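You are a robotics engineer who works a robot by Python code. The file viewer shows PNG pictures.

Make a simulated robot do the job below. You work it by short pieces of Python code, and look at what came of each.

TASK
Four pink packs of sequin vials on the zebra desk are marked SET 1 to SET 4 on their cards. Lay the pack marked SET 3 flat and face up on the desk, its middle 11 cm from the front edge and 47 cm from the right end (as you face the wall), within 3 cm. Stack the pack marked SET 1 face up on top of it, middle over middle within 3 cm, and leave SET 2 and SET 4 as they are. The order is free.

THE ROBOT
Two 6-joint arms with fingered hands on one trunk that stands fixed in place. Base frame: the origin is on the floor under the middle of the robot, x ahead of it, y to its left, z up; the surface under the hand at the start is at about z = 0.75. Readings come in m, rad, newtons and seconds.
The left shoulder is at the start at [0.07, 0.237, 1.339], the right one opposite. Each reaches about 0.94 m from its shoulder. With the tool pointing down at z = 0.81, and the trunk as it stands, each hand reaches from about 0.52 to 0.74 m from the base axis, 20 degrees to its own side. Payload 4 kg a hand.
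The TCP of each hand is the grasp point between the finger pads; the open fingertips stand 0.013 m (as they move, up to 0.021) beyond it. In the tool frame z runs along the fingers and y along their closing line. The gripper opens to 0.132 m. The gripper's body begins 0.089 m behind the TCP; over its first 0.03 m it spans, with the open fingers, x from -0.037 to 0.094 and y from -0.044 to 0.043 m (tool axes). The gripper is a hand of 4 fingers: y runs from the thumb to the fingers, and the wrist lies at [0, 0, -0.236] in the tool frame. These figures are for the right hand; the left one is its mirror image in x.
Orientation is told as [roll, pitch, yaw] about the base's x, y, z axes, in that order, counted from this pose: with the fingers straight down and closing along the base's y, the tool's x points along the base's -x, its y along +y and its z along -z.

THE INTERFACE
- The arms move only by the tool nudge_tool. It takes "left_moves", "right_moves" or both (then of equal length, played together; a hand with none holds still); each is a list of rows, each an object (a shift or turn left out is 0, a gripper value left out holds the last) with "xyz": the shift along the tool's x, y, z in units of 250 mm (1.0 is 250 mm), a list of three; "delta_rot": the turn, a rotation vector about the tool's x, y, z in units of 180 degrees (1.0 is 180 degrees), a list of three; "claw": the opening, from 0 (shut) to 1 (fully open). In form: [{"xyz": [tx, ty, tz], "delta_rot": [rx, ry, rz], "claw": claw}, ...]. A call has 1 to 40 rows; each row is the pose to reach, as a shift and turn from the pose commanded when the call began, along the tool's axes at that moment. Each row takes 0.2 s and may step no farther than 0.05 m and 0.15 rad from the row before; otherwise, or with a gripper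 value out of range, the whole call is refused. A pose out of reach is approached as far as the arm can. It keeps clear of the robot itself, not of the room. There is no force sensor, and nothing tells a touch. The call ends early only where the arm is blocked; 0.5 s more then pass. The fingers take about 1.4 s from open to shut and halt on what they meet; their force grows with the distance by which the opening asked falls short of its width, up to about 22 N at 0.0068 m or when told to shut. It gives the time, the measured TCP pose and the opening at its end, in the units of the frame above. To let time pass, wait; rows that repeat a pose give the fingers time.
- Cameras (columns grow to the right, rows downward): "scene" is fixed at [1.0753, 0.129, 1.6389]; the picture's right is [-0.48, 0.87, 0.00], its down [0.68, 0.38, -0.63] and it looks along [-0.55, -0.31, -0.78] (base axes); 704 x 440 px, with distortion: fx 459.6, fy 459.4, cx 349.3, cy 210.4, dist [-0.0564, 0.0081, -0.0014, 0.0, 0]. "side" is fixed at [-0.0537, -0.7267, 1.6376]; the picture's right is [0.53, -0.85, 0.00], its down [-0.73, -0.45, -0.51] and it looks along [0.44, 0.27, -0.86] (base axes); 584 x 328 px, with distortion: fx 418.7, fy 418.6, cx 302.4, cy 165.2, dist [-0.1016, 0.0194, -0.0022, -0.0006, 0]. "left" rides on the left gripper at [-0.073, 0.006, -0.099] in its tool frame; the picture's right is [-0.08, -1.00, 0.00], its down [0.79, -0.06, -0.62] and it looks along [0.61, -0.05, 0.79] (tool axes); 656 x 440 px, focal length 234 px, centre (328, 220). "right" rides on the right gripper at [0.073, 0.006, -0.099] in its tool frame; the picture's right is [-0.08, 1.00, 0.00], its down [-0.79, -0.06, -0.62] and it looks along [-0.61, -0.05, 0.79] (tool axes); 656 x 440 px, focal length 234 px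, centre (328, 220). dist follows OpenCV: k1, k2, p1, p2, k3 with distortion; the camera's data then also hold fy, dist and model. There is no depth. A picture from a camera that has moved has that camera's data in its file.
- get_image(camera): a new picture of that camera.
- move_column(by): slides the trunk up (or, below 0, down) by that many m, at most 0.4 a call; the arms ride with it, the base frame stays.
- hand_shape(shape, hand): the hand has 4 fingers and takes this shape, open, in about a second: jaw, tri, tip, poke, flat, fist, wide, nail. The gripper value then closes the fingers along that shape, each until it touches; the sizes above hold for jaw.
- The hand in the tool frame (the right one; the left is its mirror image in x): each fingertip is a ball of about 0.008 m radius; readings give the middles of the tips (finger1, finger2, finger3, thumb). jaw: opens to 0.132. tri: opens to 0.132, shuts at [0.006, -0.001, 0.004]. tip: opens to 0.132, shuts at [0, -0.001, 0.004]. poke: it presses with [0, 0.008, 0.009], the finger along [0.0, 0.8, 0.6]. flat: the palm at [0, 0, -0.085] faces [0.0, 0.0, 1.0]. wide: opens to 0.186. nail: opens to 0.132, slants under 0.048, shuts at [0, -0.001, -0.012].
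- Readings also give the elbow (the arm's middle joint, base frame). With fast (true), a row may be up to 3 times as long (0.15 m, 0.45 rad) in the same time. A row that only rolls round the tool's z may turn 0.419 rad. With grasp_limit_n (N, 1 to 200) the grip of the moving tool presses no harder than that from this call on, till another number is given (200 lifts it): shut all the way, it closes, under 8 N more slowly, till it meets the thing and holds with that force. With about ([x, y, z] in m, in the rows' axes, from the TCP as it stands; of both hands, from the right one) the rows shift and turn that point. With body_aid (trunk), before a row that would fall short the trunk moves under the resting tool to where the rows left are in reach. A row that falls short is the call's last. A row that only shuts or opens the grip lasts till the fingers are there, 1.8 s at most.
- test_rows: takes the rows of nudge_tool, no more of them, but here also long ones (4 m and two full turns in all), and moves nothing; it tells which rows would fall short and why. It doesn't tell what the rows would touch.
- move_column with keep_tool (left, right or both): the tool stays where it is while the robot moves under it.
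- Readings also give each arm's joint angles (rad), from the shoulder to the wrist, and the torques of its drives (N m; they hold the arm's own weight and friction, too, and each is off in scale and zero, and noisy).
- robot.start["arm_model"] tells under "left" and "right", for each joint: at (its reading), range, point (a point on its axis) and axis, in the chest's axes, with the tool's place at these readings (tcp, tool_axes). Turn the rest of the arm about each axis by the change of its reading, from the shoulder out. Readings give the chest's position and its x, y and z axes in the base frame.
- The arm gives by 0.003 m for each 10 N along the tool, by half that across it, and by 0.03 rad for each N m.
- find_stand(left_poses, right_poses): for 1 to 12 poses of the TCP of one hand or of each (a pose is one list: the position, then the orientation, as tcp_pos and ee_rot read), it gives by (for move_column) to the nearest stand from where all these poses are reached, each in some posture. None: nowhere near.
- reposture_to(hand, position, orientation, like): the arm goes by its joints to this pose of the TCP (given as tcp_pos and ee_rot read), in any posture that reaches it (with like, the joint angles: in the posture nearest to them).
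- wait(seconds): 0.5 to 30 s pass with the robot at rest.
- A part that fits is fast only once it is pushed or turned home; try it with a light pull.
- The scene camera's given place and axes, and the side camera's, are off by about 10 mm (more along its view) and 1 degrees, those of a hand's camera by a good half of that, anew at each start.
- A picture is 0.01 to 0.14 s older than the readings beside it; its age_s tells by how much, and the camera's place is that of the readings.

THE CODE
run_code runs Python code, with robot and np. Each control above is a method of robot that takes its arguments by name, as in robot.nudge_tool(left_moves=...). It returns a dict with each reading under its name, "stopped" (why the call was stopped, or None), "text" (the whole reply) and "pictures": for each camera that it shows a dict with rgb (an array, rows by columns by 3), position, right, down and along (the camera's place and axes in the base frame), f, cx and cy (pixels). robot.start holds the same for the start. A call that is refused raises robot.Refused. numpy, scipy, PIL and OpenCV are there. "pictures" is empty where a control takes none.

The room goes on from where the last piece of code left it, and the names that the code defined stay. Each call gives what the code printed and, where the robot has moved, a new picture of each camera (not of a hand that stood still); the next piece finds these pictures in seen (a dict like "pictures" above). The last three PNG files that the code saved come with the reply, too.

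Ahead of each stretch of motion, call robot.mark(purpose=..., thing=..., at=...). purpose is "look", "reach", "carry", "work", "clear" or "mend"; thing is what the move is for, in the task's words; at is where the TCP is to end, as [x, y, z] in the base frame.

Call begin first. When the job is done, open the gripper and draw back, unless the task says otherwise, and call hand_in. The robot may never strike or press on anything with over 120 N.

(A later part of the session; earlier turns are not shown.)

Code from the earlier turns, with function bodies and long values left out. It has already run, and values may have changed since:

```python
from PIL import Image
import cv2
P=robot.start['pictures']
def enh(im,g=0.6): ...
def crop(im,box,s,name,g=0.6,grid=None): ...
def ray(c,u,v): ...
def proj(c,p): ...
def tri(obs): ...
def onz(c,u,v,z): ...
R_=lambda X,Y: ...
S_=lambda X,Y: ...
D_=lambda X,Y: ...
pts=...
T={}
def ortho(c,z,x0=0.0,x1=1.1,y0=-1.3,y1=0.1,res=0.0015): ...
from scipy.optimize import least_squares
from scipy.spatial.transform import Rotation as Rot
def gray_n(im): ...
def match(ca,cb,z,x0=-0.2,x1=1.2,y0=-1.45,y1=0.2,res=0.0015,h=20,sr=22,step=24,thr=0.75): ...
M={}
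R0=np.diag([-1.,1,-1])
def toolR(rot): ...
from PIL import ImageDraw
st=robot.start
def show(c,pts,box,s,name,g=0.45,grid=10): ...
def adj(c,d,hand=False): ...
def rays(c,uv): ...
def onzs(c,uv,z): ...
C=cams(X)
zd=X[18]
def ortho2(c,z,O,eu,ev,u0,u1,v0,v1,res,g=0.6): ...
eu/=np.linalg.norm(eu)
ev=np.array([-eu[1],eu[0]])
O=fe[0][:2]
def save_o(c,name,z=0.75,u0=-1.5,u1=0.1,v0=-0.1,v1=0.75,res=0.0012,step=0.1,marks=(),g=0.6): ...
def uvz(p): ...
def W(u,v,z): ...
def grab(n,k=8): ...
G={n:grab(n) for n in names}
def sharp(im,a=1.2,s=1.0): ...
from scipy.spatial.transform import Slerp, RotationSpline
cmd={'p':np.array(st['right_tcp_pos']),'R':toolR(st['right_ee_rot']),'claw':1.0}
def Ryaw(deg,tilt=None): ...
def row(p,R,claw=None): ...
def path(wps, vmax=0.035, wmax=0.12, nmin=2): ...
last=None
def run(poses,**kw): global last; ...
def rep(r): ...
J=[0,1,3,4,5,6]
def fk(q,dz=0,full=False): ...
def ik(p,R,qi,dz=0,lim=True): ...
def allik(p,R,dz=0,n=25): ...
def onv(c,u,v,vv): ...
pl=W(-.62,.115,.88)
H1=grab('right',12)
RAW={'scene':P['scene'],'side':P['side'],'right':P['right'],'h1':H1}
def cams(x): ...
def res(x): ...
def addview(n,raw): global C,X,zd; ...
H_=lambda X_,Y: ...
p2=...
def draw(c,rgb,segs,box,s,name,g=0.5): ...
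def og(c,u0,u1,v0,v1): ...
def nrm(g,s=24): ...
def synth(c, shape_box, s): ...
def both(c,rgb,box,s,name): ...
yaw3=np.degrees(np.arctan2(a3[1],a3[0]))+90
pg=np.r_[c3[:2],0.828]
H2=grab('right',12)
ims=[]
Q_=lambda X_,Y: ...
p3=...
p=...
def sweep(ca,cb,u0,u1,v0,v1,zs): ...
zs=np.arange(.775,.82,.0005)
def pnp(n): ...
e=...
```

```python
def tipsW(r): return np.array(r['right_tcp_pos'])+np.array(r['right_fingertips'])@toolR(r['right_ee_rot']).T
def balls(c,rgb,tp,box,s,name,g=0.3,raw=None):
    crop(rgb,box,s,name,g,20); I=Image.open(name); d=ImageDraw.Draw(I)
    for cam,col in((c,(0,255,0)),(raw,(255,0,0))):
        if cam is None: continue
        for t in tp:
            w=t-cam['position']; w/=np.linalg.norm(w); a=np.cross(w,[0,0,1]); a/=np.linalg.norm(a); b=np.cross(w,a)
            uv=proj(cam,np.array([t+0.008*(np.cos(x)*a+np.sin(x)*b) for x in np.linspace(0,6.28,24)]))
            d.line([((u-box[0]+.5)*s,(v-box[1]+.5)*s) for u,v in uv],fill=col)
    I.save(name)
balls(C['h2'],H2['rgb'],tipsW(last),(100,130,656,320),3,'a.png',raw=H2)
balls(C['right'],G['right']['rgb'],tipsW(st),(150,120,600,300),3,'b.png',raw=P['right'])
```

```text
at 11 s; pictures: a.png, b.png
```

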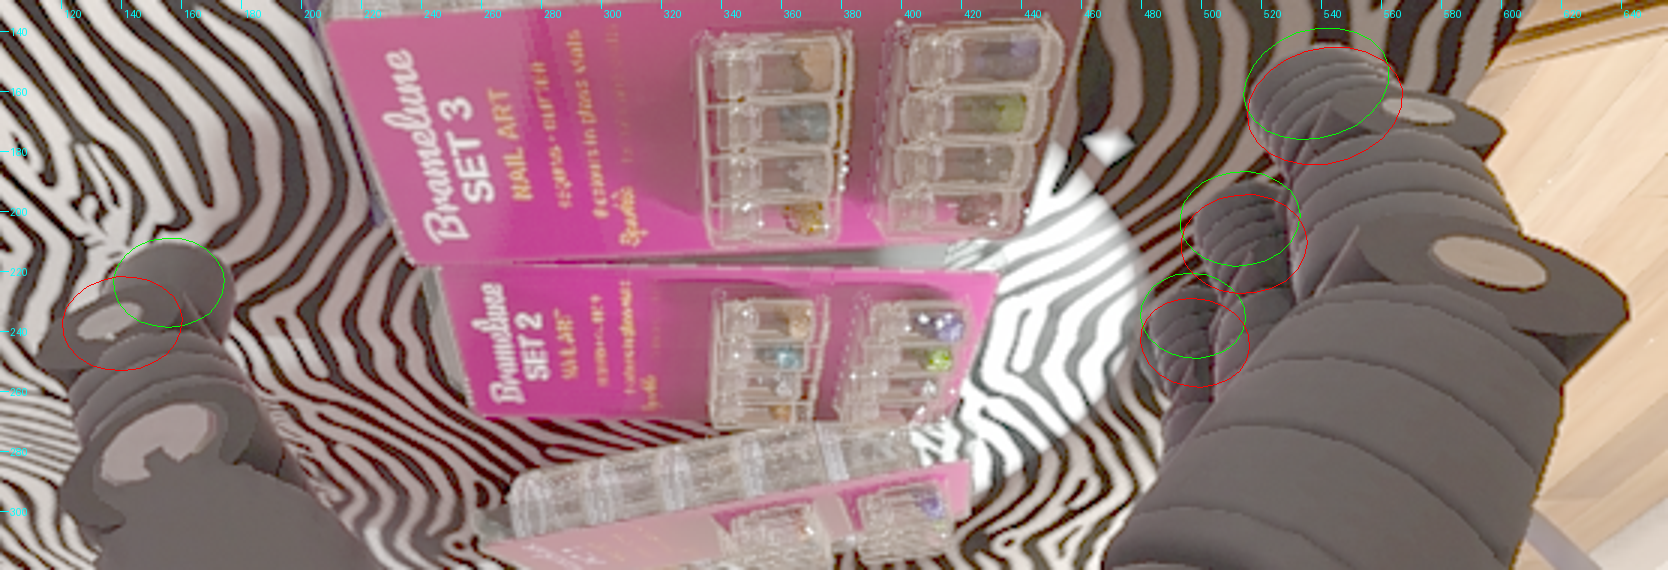

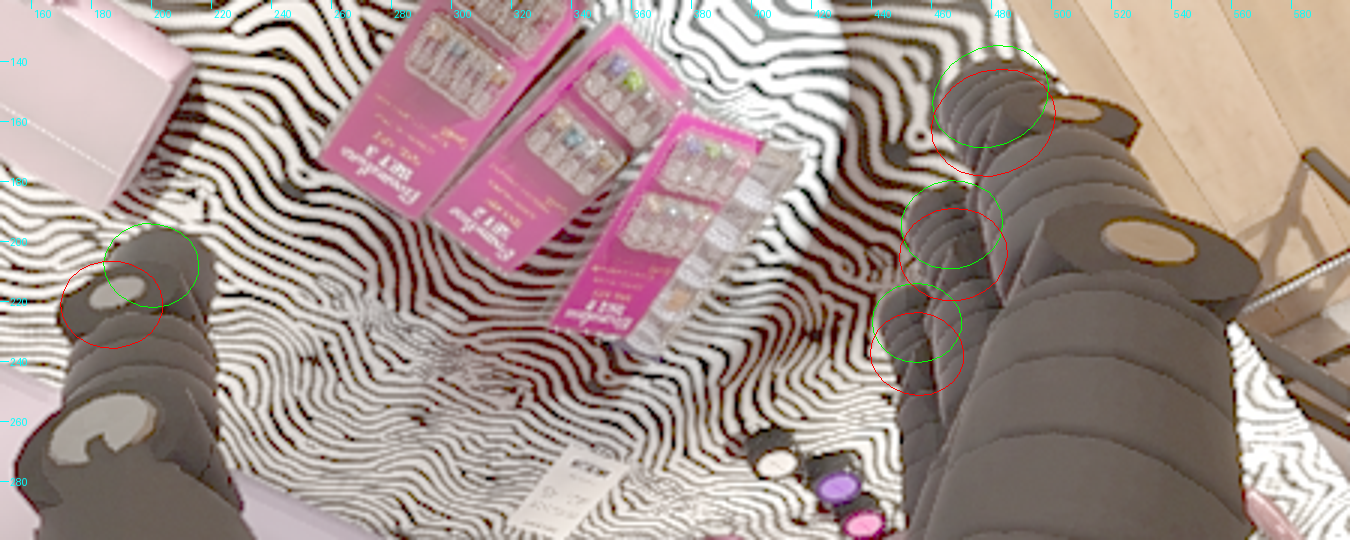

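```python
def lean(R,ang):
    ax=np.cross(R[:,1],[0,0,1.]); return Rot.from_rotvec(ax/np.linalg.norm(ax)*np.radians(ang)).as_matrix()@R
off=cmd['p']-np.array(last['right_tcp_pos'])
g3=W(-0.6846,0.209,0.788); R3=lean(Ryaw(yaw3),0.9)
robot.mark(purpose='reach',thing='pack marked SET 3',at=list(map(float,g3)))
run(path([(g3+off,R3,0.90)],vmax=0.013,nmin=4))
print([uvz(t).round(4) for t in tipsW(last)])
```

```text
stopped None t 12.9 uvz [-0.6832  0.21    0.7897] cmd [-0.6835  0.2086  0.7917] rot [ 0.7 -0.1 47.9] gap 0.1701
 tips [[0.0236, 0.092, -0.0072], [-0.0005, 0.0912, -0.0066], [-0.0224, 0.0915, -0.0066], [-0.0002, -0.0927, -0.009]] q [0.344, 0.541, 0.0, 0.969, 0.524, -1.4, -2.71] tq [13.98, 13.51, 0.26, 7.36, -0.04, -0.13, 0.04]
[array([-0.655 ,  0.1194,  0.7981]), array([-0.6791,  0.119 ,  0.7975]), array([-0.701 ,  0.1176,  0.7975]), array([-0.688 ,  0.3027,  0.7975])]
at 13 s; pictures: scene, right, side
```

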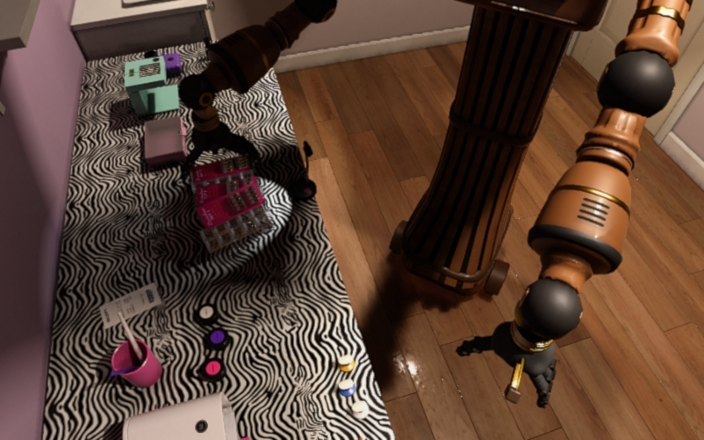

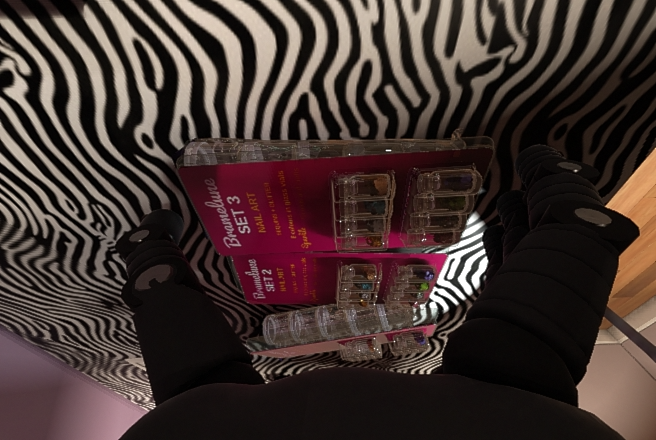

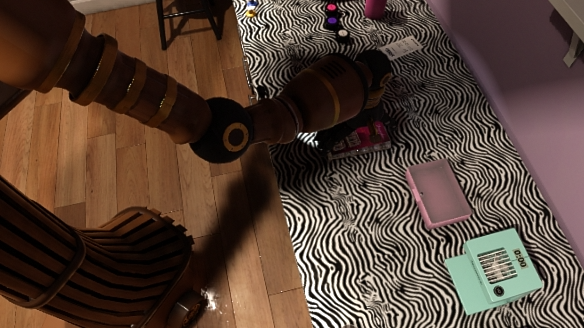

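```python
H3=grab('right',12); addview('h3',H3)
segs=[([T[k]-[0,0,h] for h in(0,.005,.01,.015,.02)],(0,255,0)) for k in('3FR','3BR','1FR','1BR')]
draw(C['h3'],H3['rgb'],segs,(165,115,510,375),4,'r.png',g=0.42)
draw(C['h3'],H3['rgb'],segs,(410,118,510,185),10,'r2.png',g=0.42)
draw(C['h3'],H3['rgb'],segs,(235,285,450,370),6,'r3.png',g=0.42)
```

```text
right noise 1.6371620382191585 [ 0.4598 -0.5807  0.889 ]
[[ 0.0132  0.0033  0.0164 -0.0079  0.002   0.0063]
 [-0.0033 -0.0075  0.0234 -0.0042  0.0041  0.0059]
 [-0.0039  0.0062 -0.0061  0.0049  0.0014 -0.0117]] 0.7507 [[ 0.0002  0.0008 -0.0006  0.0003 -0.0005  0.001 ]
 [ 0.0001  0.0001 -0.0002 -0.0007  0.0005 -0.0012]
 [ 0.0002  0.      0.0003  0.0007 -0.0005 -0.001 ]
 [-0.0014 -0.0011  0.0003 -0.0001  0.0007  0.0005]]
at 13 s; pictures: r.png, r2.png, r3.png
```

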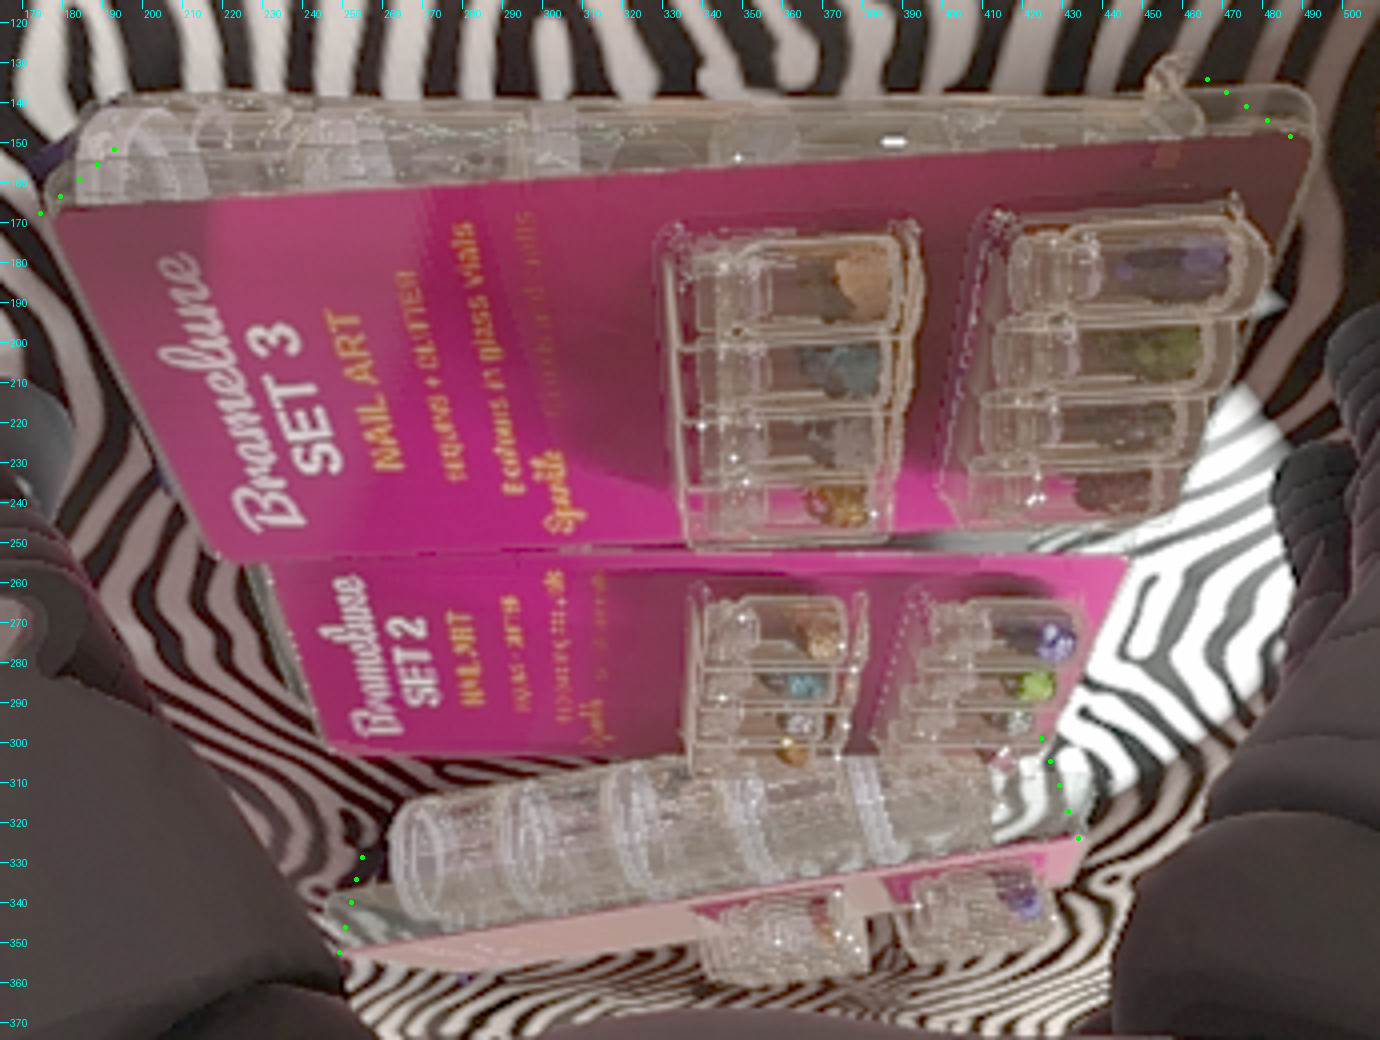

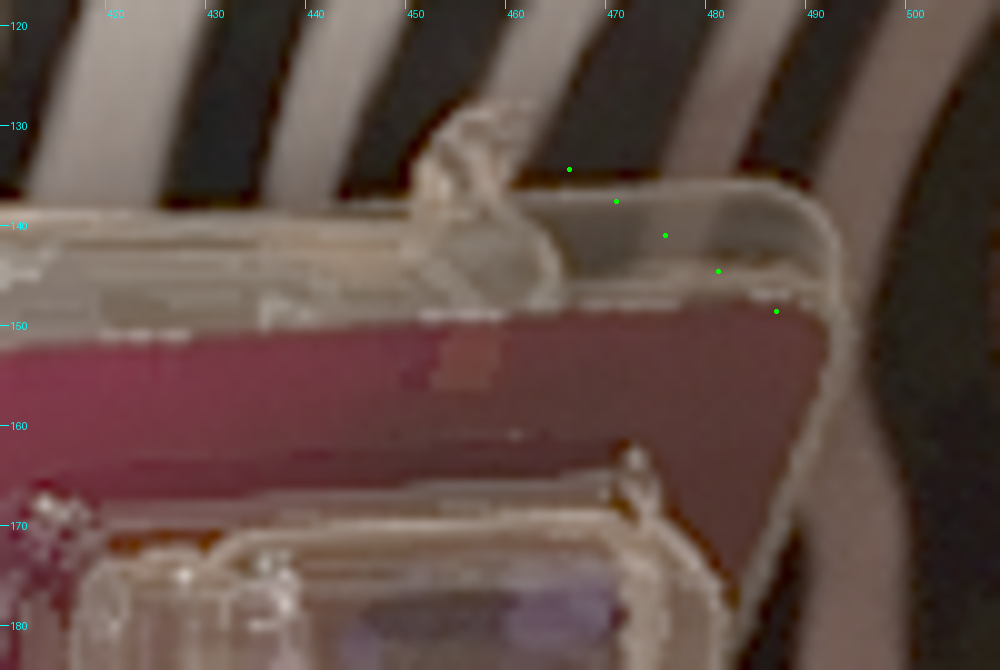

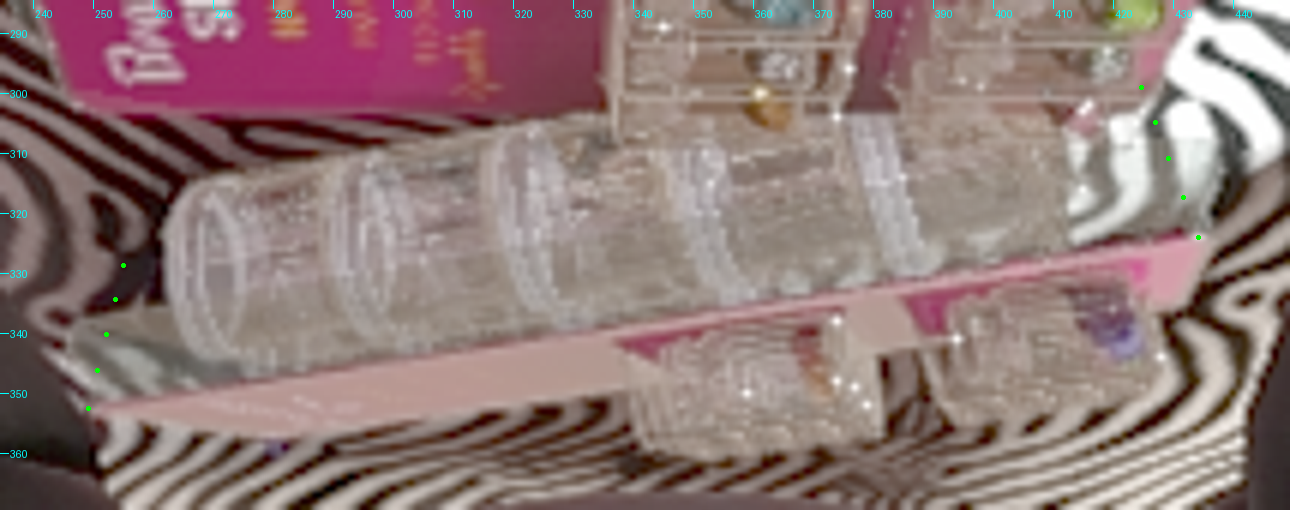

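```python
robot.mark(purpose='reach',thing='pack marked SET 3',at=list(map(float,g3)))
p=cmd['p']+np.r_[-0.001*eu,-0.0026]
run([(p,R3,0.86),(p,R3,0.72)],grasp_limit_n=10)
print([uvz(t).round(4) for t in tipsW(last)])
```

```text
stopped None t 14.1 uvz [-0.6845  0.2087  0.7887] cmd [-0.6845  0.2086  0.7891] rot [ 0.6  0.1 47.9] gap 0.1504
 tips [[0.0226, 0.0816, 0.0002], [-0.0006, 0.0822, -0.0003], [-0.0223, 0.0814, 0.0], [0.0, -0.0865, -0.0038]] q [0.344, 0.536, 0.0, 0.965, 0.518, -1.395, -2.709] tq [13.79, 12.51, 0.16, 6.76, -0.09, -0.02, 0.0]
[array([-0.6578,  0.1284,  0.7894]), array([-0.681 ,  0.1266,  0.7899]), array([-0.7027,  0.1263,  0.7896]), array([-0.6888,  0.2952,  0.7915])]
at 14 s; pictures: scene, right, side
```

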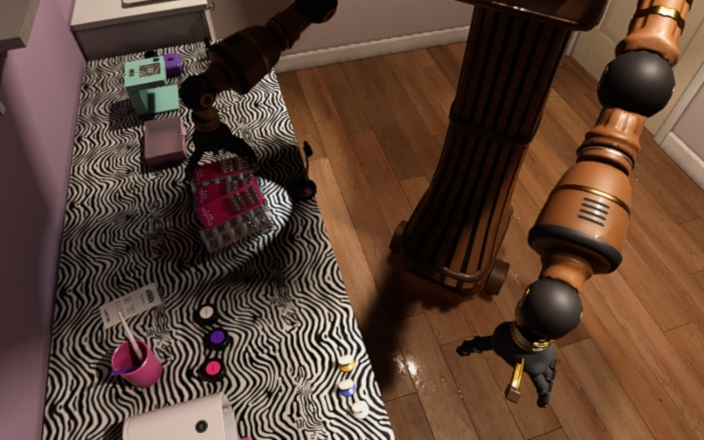

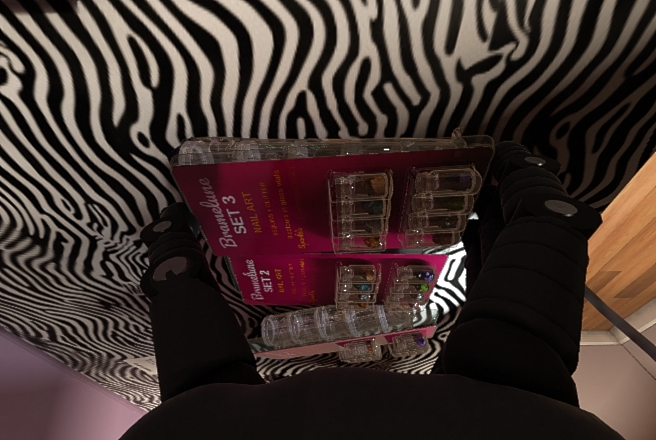

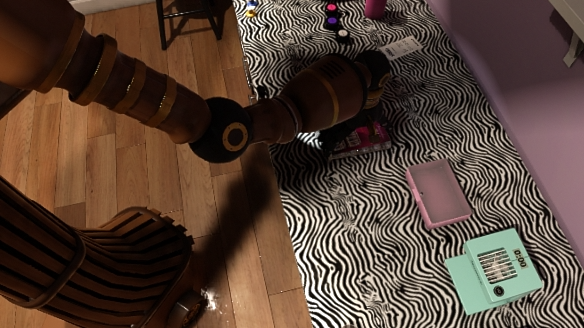

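```python
H4=grab('right',6); grip3=dict(last)
goal=W(-0.467,0.11,0.758)
robot.mark(purpose='carry',thing='pack marked SET 3',at=list(map(float,goal)))
run(path([(cmd['p']+np.r_[0.003*eu,0.03],R3,None)],vmax=0.012,nmin=4))
H5=grab('right',6)
crop(H4['rgb'],(135,115,610,375),3,'a.png',g=0.42); crop(H5['rgb'],(135,115,610,375),3,'b.png',g=0.42)
```

```text
right noise 3.408152152601574 [ 0.4598 -0.5801  0.8853]
stopped None t 15.3 uvz [-0.6799  0.2093  0.8182] cmd [-0.6815  0.2086  0.8191] rot [ 0.6  0.1 47.9] gap 0.1497
 tips [[0.0226, 0.0816, 0.0002], [0.0005, 0.082, 0.0014], [-0.0223, 0.0814, 0.0], [0.0001, -0.086, -0.0019]] q [0.307, 0.578, 0.0, 1.084, 0.559, -1.473, -2.667] tq [14.75, 13.94, 0.17, 6.82, 0.06, -0.13, -0.02]
right noise 2.5004908208297256 [ 0.4582 -0.5834  0.9164]
at 15 s; pictures: scene, right, side, a.png, b.png
```

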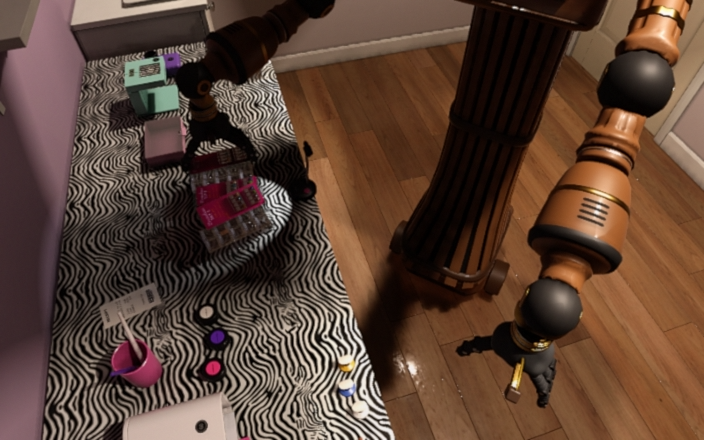

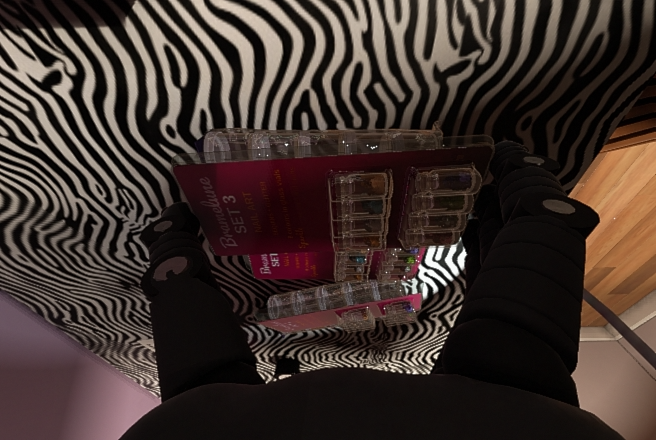

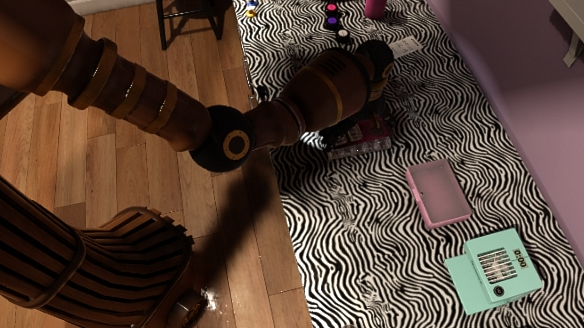

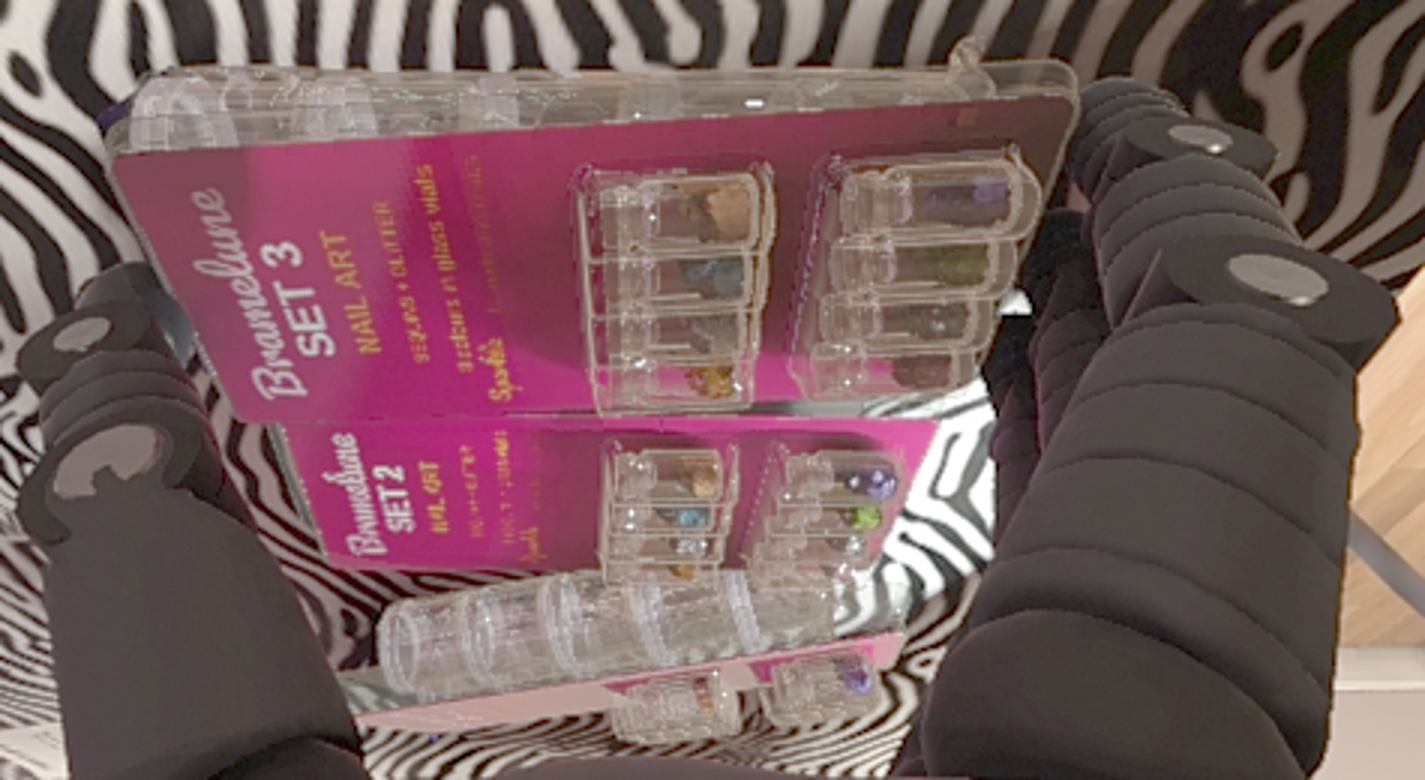

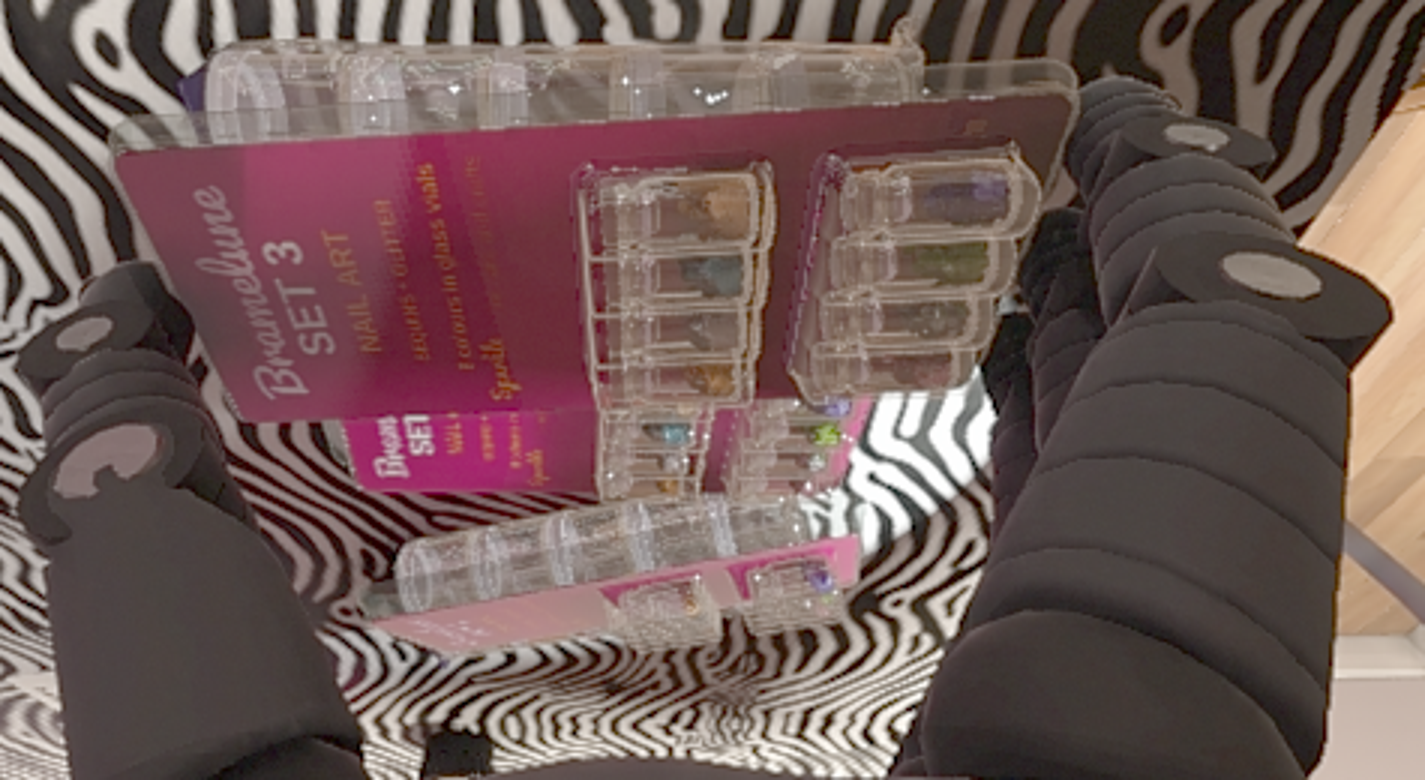

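```python
def frame(q):
    Pq=np.array([T[q+k] for k in('FR','FL','BL','BR')]); c=Pq.mean(0)
    a=Pq[2]+Pq[3]-Pq[0]-Pq[1]; a/=np.linalg.norm(a); b=Pq[0]+Pq[3]-Pq[1]-Pq[2]; b-=a*(a@b); b/=np.linalg.norm(b)
    return c,np.array([b,a,np.cross(b,a)]).T   # right, back, up
c3,F3=frame('3'); c3=W(-0.6847,0.2107,0.7933)
Rg=toolR(grip3['right_ee_rot']); pg_=np.array(grip3['right_tcp_pos'])
rel_p=Rg.T@(c3-pg_); rel_R=R3.T@F3
Fd=np.array([np.r_[eu,0],np.r_[ev,0],[0,0,1]]).T
Rp=Fd@rel_R.T; pp=W(-0.468,0.11,0.7632)-Rp@rel_p
print(uvz(pp),np.degrees(Rot.from_matrix(Rp@R0).as_euler('xyz')))
robot.mark(purpose='carry',thing='pack marked SET 3',at=list(map(float,pp)))
ps=path([(W(-0.60,0.168,0.822),Slerp([0,1],Rot.from_matrix([R3,Rp]))(0.5).as_matrix()),(pp+np.r_[-0.012*eu+0.005*ev,0.03],Rp),(pp+[0,0,0.008],Rp)],vmax=0.028)
t_=robot.test_rows(right_moves=[row(*q) for q in ps]); print(len(ps),t_['text'])
if 'would fall short' not in t_['text']: run(ps)
print([uvz(t).round(4) for t in tipsW(last)])
```

```text
[-0.46769913  0.10802728  0.75860756] [ 0.62960176  1.98702243 44.99547948]
11 every row is in reach
right fingertips at the last pose, as now bent (base frame): [[0.215, -0.571, 0.768], [0.231, -0.554, 0.767], [0.247, -0.538, 0.767], [0.35, -0.673, 0.768]]
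stopped None t 18.0 uvz [-0.469   0.1083  0.7642] cmd [-0.4677  0.108   0.7666] rot [ 0.6  2.1 45. ] gap 0.1489
 tips [[0.0229, 0.0819, 0.0005], [0.0005, 0.082, 0.0014], [-0.0232, 0.0817, 0.0011], [0.0001, -0.086, -0.0019]] q [-0.382, 0.925, 0.0, 1.347, 0.986, -1.091, -2.546] tq [2.83, 18.24, 0.19, 3.9, -0.13, -0.18, 0.04]
[array([-0.4462,  0.0264,  0.7654]), array([-0.4686,  0.0263,  0.7636]), array([-0.4923,  0.0266,  0.7631]), array([-0.4688,  0.1943,  0.7652])]
at 18 s; pictures: scene, right, side
```

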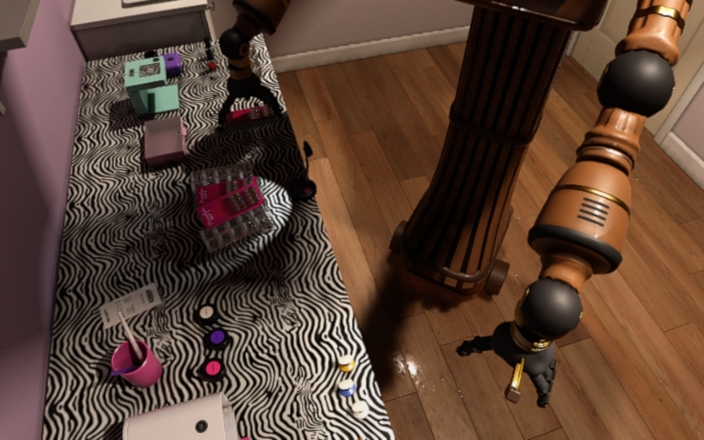

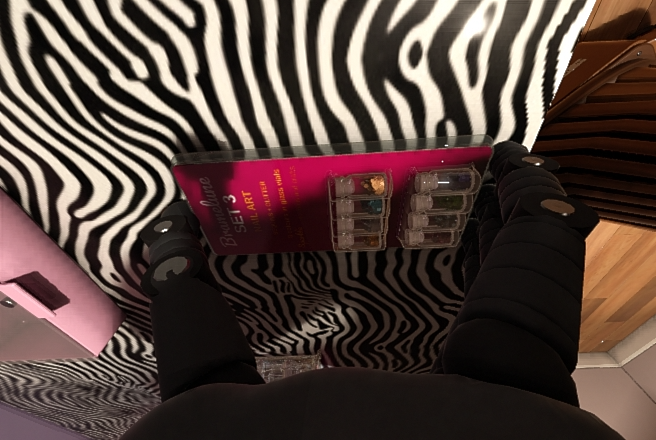

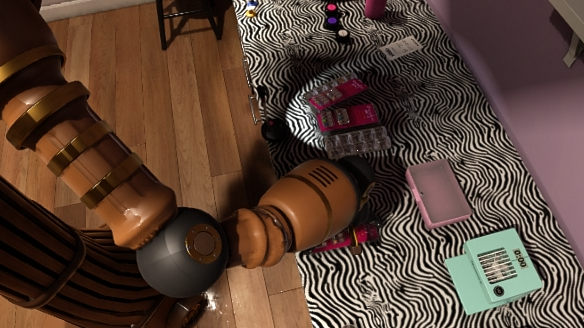

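```python
robot.mark(purpose='carry',thing='pack marked SET 3',at=list(map(float,pp)))
run(path([(cmd['p']+np.r_[0.0005*eu,-0.0055],Rp)],vmax=0.004,nmin=2))
print([uvz(t).round(4) for t in tipsW(last)])
D2=grab('side',6); S2=grab('scene',6)
crop(sharp(D2['rgb']),(295,60,400,168),10,'d.png',g=0.5,grid=10)
crop(sharp(S2['rgb']),(182,148,282,258),10,'s.png',g=0.5,grid=10)
```

```text
stopped None t 18.7 uvz [-0.4674  0.1079  0.7609] cmd [-0.4672  0.108   0.7611] rot [ 0.5  2.2 45. ] gap 0.1489
 tips [[0.0229, 0.0819, 0.0005], [0.0005, 0.082, 0.0014], [-0.0232, 0.0817, 0.0011], [0.0001, -0.086, -0.0019]] q [-0.374, 0.915, 0.0, 1.333, 0.976, -1.091, -2.557] tq [3.37, 17.33, 0.14, 3.46, -0.03, -0.17, 0.01]
[array([-0.4445,  0.026 ,  0.762 ]), array([-0.4669,  0.0259,  0.7603]), array([-0.4906,  0.0262,  0.7597]), array([-0.4673,  0.194 ,  0.762 ])]
side noise 0.6780493248846764 [-0.0537 -0.7267  1.6376]
scene noise 0.6546268847884155 [1.0753 0.129  1.6389]
at 19 s; pictures: scene, right, side, d.png, s.png
```

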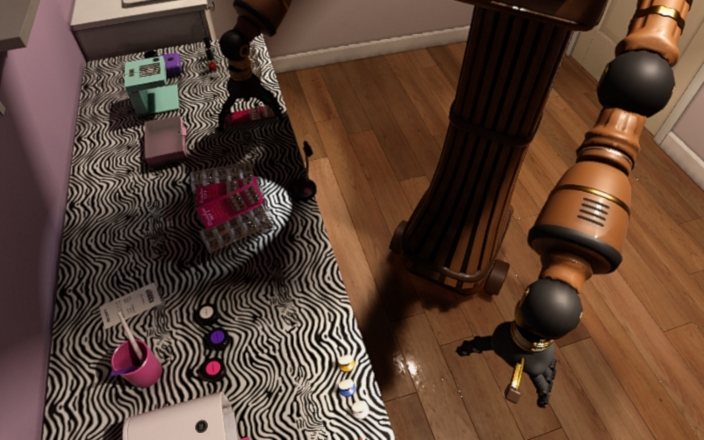

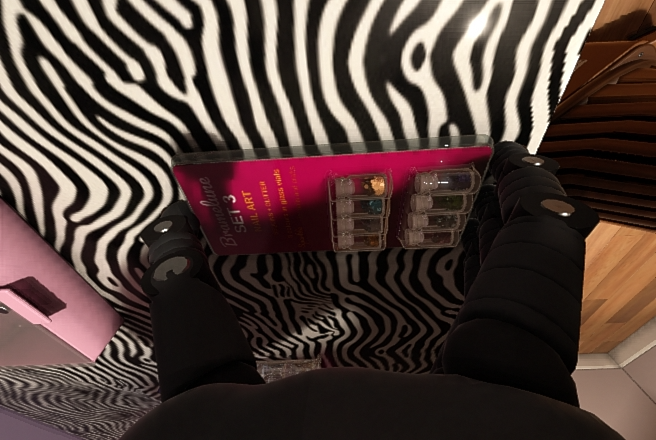

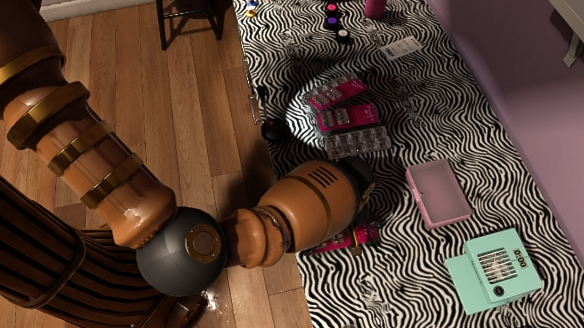

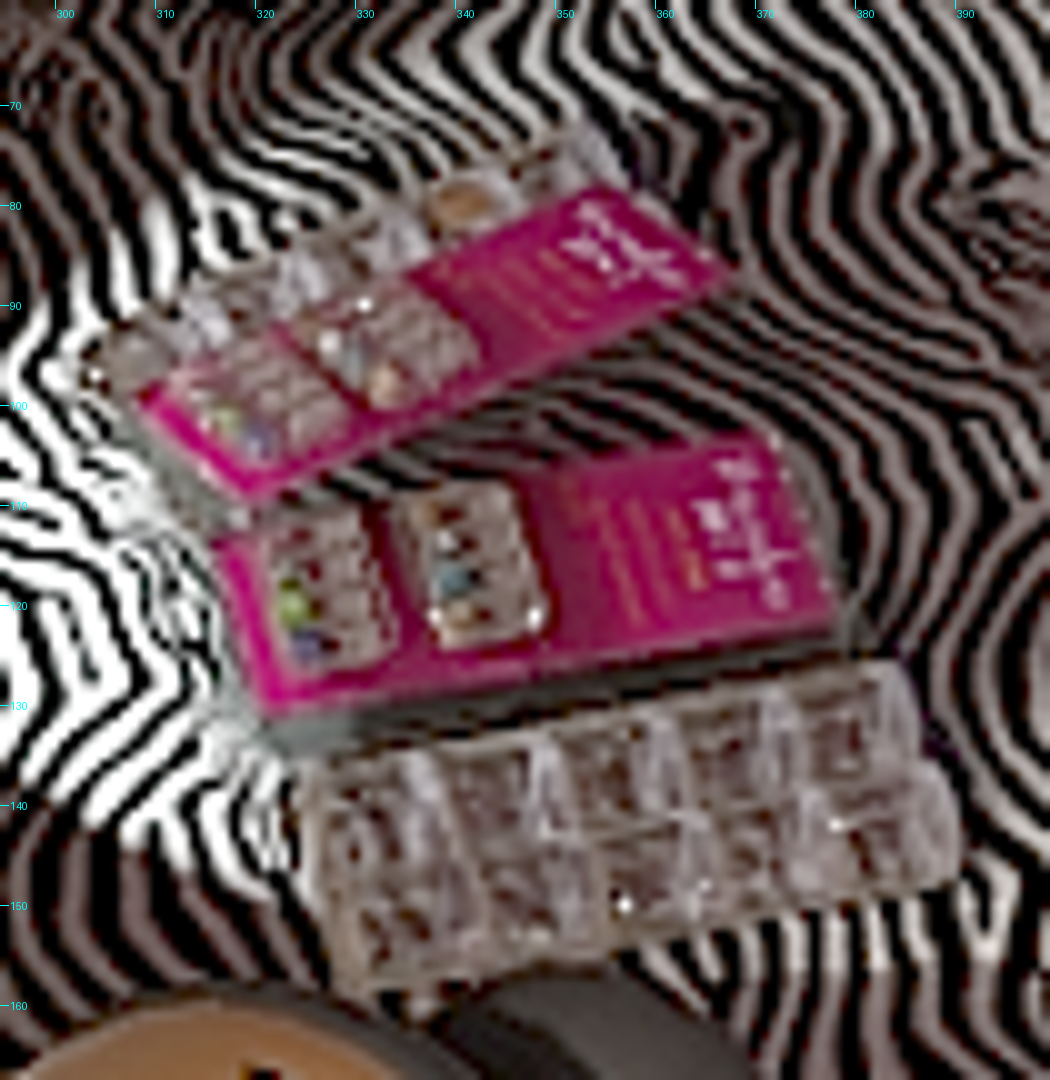

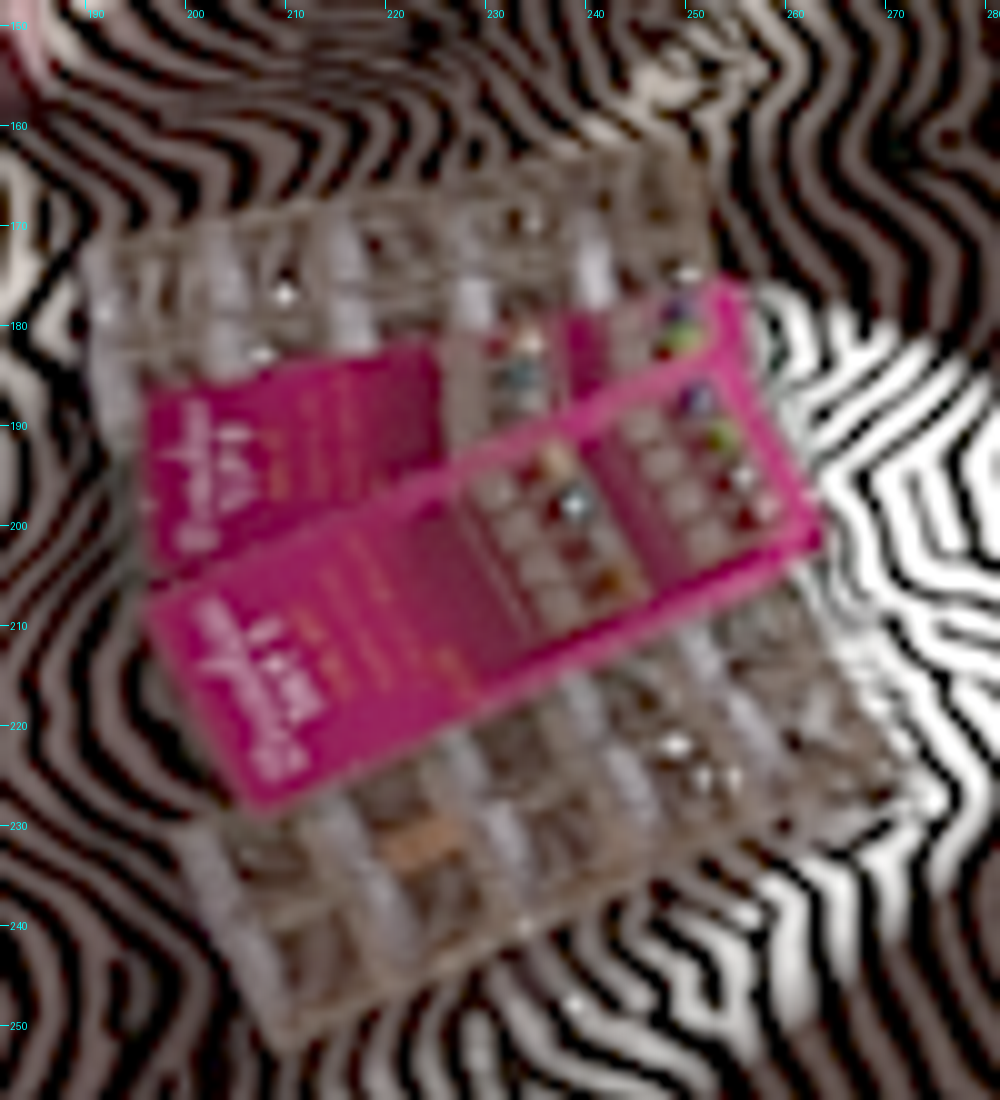

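```python
c1,F1=frame('1'); print(uvz(c1),(Fd.T@F1).round(3))
b_,a_,n_=F1.T
R1=np.array([np.cross(-a_,-n_),-a_,-n_]).T; R1=lean(R1,0.9); print(np.degrees(Rot.from_matrix(R1@R0).as_euler('xyz')),np.linalg.det(R1))
g1=c1-0.0052*n_-0.002*a_; pre1=g1+0.04*n_
Rm=Slerp([0,1],Rot.from_matrix([Rp,R1]))
save=dict(cmd)
cmd.update(p=cmd['p']+[0,0,-0.001],claw=0.92)
wp=[(cmd['p']+np.r_[-0.004*eu,0.035],Rp),(W(-0.60,0.15,0.84),Rm(0.25).as_matrix()),(pre1+np.r_[0.05*eu,0.018],Rm(0.85).as_matrix()),(pre1,R1)]
ps=path(wp,vmax=0.034); cmd.update(save)
q=np.array(last['right_joint angles'])
for p,R,_ in ps+[(g1,R1,0)]:
    q,e=ik(p,R,q,0.0543); pts_=fk(q,0.0543,True)[2]; L=W(-.789,.006,.90)
    d=min(np.linalg.norm(pts_[i]+(pts_[j]-pts_[i])*a-L) for i,j in((3,4),(4,5)) for a in np.linspace(0,1,20))
    print(uvz(p).round(3),q[J].round(2),round(e,4),'lamp',round(d,3))
print(robot.test_rows(right_moves=[row(*q_) for q_ in ps+[(g1,R1,.9)]])['text'])
```

```text
[-0.81959564  0.20139672  0.8031457 ] [[ 0.914 -0.295 -0.277]
 [ 0.282  0.955 -0.086]
 [ 0.29   0.     0.957]]
[ 0.91476168 16.8705583  62.47419377] 0.999999999999999
[-0.468  0.108  0.778] [-0.42  0.97  1.39  1.02 -1.09 -2.51] 0.0 lamp 0.349
[-0.471  0.108  0.796] [-0.46  1.03  1.45  1.06 -1.08 -2.46] 0.0 lamp 0.352
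[-0.482  0.111  0.808] [-0.45  1.05  1.49  1.06 -1.11 -2.43] 0.0 lamp 0.348
[-0.505  0.118  0.819] [-0.38  1.02  1.51  1.01 -1.2  -2.42] 0.0 lamp 0.334
[-0.539  0.13   0.829] [-0.25  0.94  1.51  0.9  -1.33 -2.43] 0.0 lamp 0.313
[-0.577  0.143  0.837] [-0.11  0.83  1.48  0.77 -1.46 -2.47] 0.0 lamp 0.292
[-0.612  0.154  0.842] [ 0.01  0.73  1.45  0.65 -1.56 -2.52] 0.0 lamp 0.275
[-0.645  0.165  0.846] [ 0.13  0.63  1.39  0.51 -1.63 -2.58] 0.0 lamp 0.259
[-0.679  0.176  0.849] [ 0.24  0.54  1.32  0.38 -1.67 -2.64] 0.0 lamp 0.24
[-0.712  0.186  0.852] [ 0.34  0.45  1.23  0.25 -1.69 -2.7 ] 0.0 lamp 0.221
[-0.743  0.193  0.854] [ 0.43  0.38  1.14  0.14 -1.69 -2.75] 0.0 lamp 0.206
[-0.771  0.196  0.854] [ 0.5   0.32  1.05  0.05 -1.68 -2.77] 0.0 lamp 0.196
[-0.795  0.196  0.852] [ 0.56  0.27  0.97 -0.02 -1.65 -2.79] 0.0 lamp 0.191
[-0.814  0.196  0.843] [ 0.62  0.23  0.86 -0.08 -1.61 -2.79] 0.0 lamp 0.187
[-0.829  0.196  0.836] [ 0.67  0.2   0.77 -0.12 -1.56 -2.78] 0.0 lamp 0.188
[-0.818  0.2    0.798] [ 0.71  0.2   0.56 -0.12 -1.4  -2.77] 0.0 lamp 0.176
every row is in reach
right fingertips at the last pose, as now bent (base frame): [[0.519, -0.411, 0.805], [0.529, -0.392, 0.799], [0.539, -0.372, 0.792], [0.678, -0.469, 0.799]]
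at 19 s; pictures: scene, side
```

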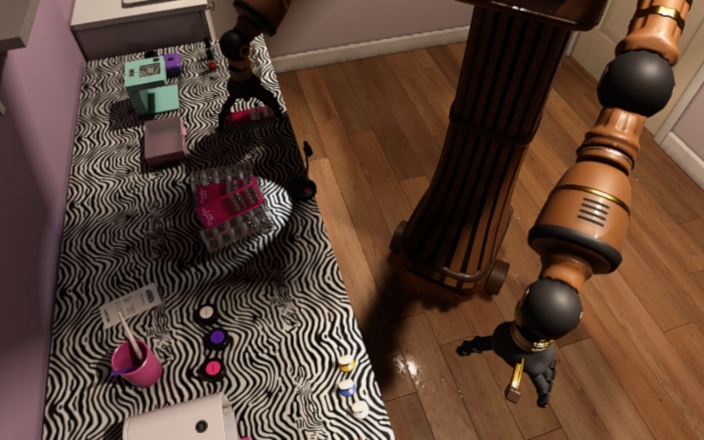

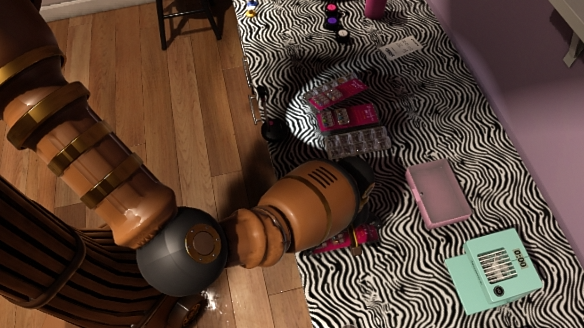

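```python
robot.mark(purpose='clear',thing='pack marked SET 3',at=list(map(float,wp[0][0])))
p=cmd['p']+[0,0,-0.0013]
run([(p,Rp,0.72),(p,Rp,0.93)])
H6=grab('right',6); rel3=dict(last)
if last['right_finger_gap']>0.163:
    robot.mark(purpose='reach',thing='pack marked SET 1',at=list(map(float,g1)))
    run(path(wp,vmax=0.034))
    print([uvz(t).round(4) for t in tipsW(last)])
crop(H6['rgb'],(105,100,640,375),2,'a.png',g=0.5)
```

```text
stopped None t 20.2 uvz [-0.467   0.1084  0.7586] cmd [-0.4672  0.108   0.7598] rot [ 0.5  2.2 45. ] gap 0.1734
 tips [[0.0226, 0.095, -0.0074], [0.0005, 0.0949, -0.0081], [-0.0228, 0.0943, -0.0076], [0.0007, -0.0966, -0.0106]] q [-0.365, 0.906, 0.0, 1.323, 0.97, -1.091, -2.564] tq [3.13, 18.03, 0.12, 3.72, -0.04, -0.11, 0.0]
right noise 3.055206493098775 [ 0.2365 -0.6581  0.8584]
stopped None t 23.8 uvz [-0.8291  0.1962  0.8364] cmd [-0.8287  0.1965  0.8364] rot [ 0.9 16.6 62.5] gap 0.1732
 tips [[0.0226, 0.095, -0.0074], [0.0, 0.0946, -0.0079], [-0.0228, 0.0943, -0.0076], [0.0007, -0.0966, -0.0106]] q [0.665, 0.199, 0.0, 0.77, -0.11, -1.559, -2.784] tq [20.76, 4.89, 0.24, 8.25, -0.19, -0.22, 0.0]
[array([-0.7824,  0.1114,  0.8514]), array([-0.8034,  0.1053,  0.8454]), array([-0.8242,  0.099 ,  0.8386]), array([-0.8598,  0.2879,  0.8453])]
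at 24 s; pictures: scene, right, side, a.png
```

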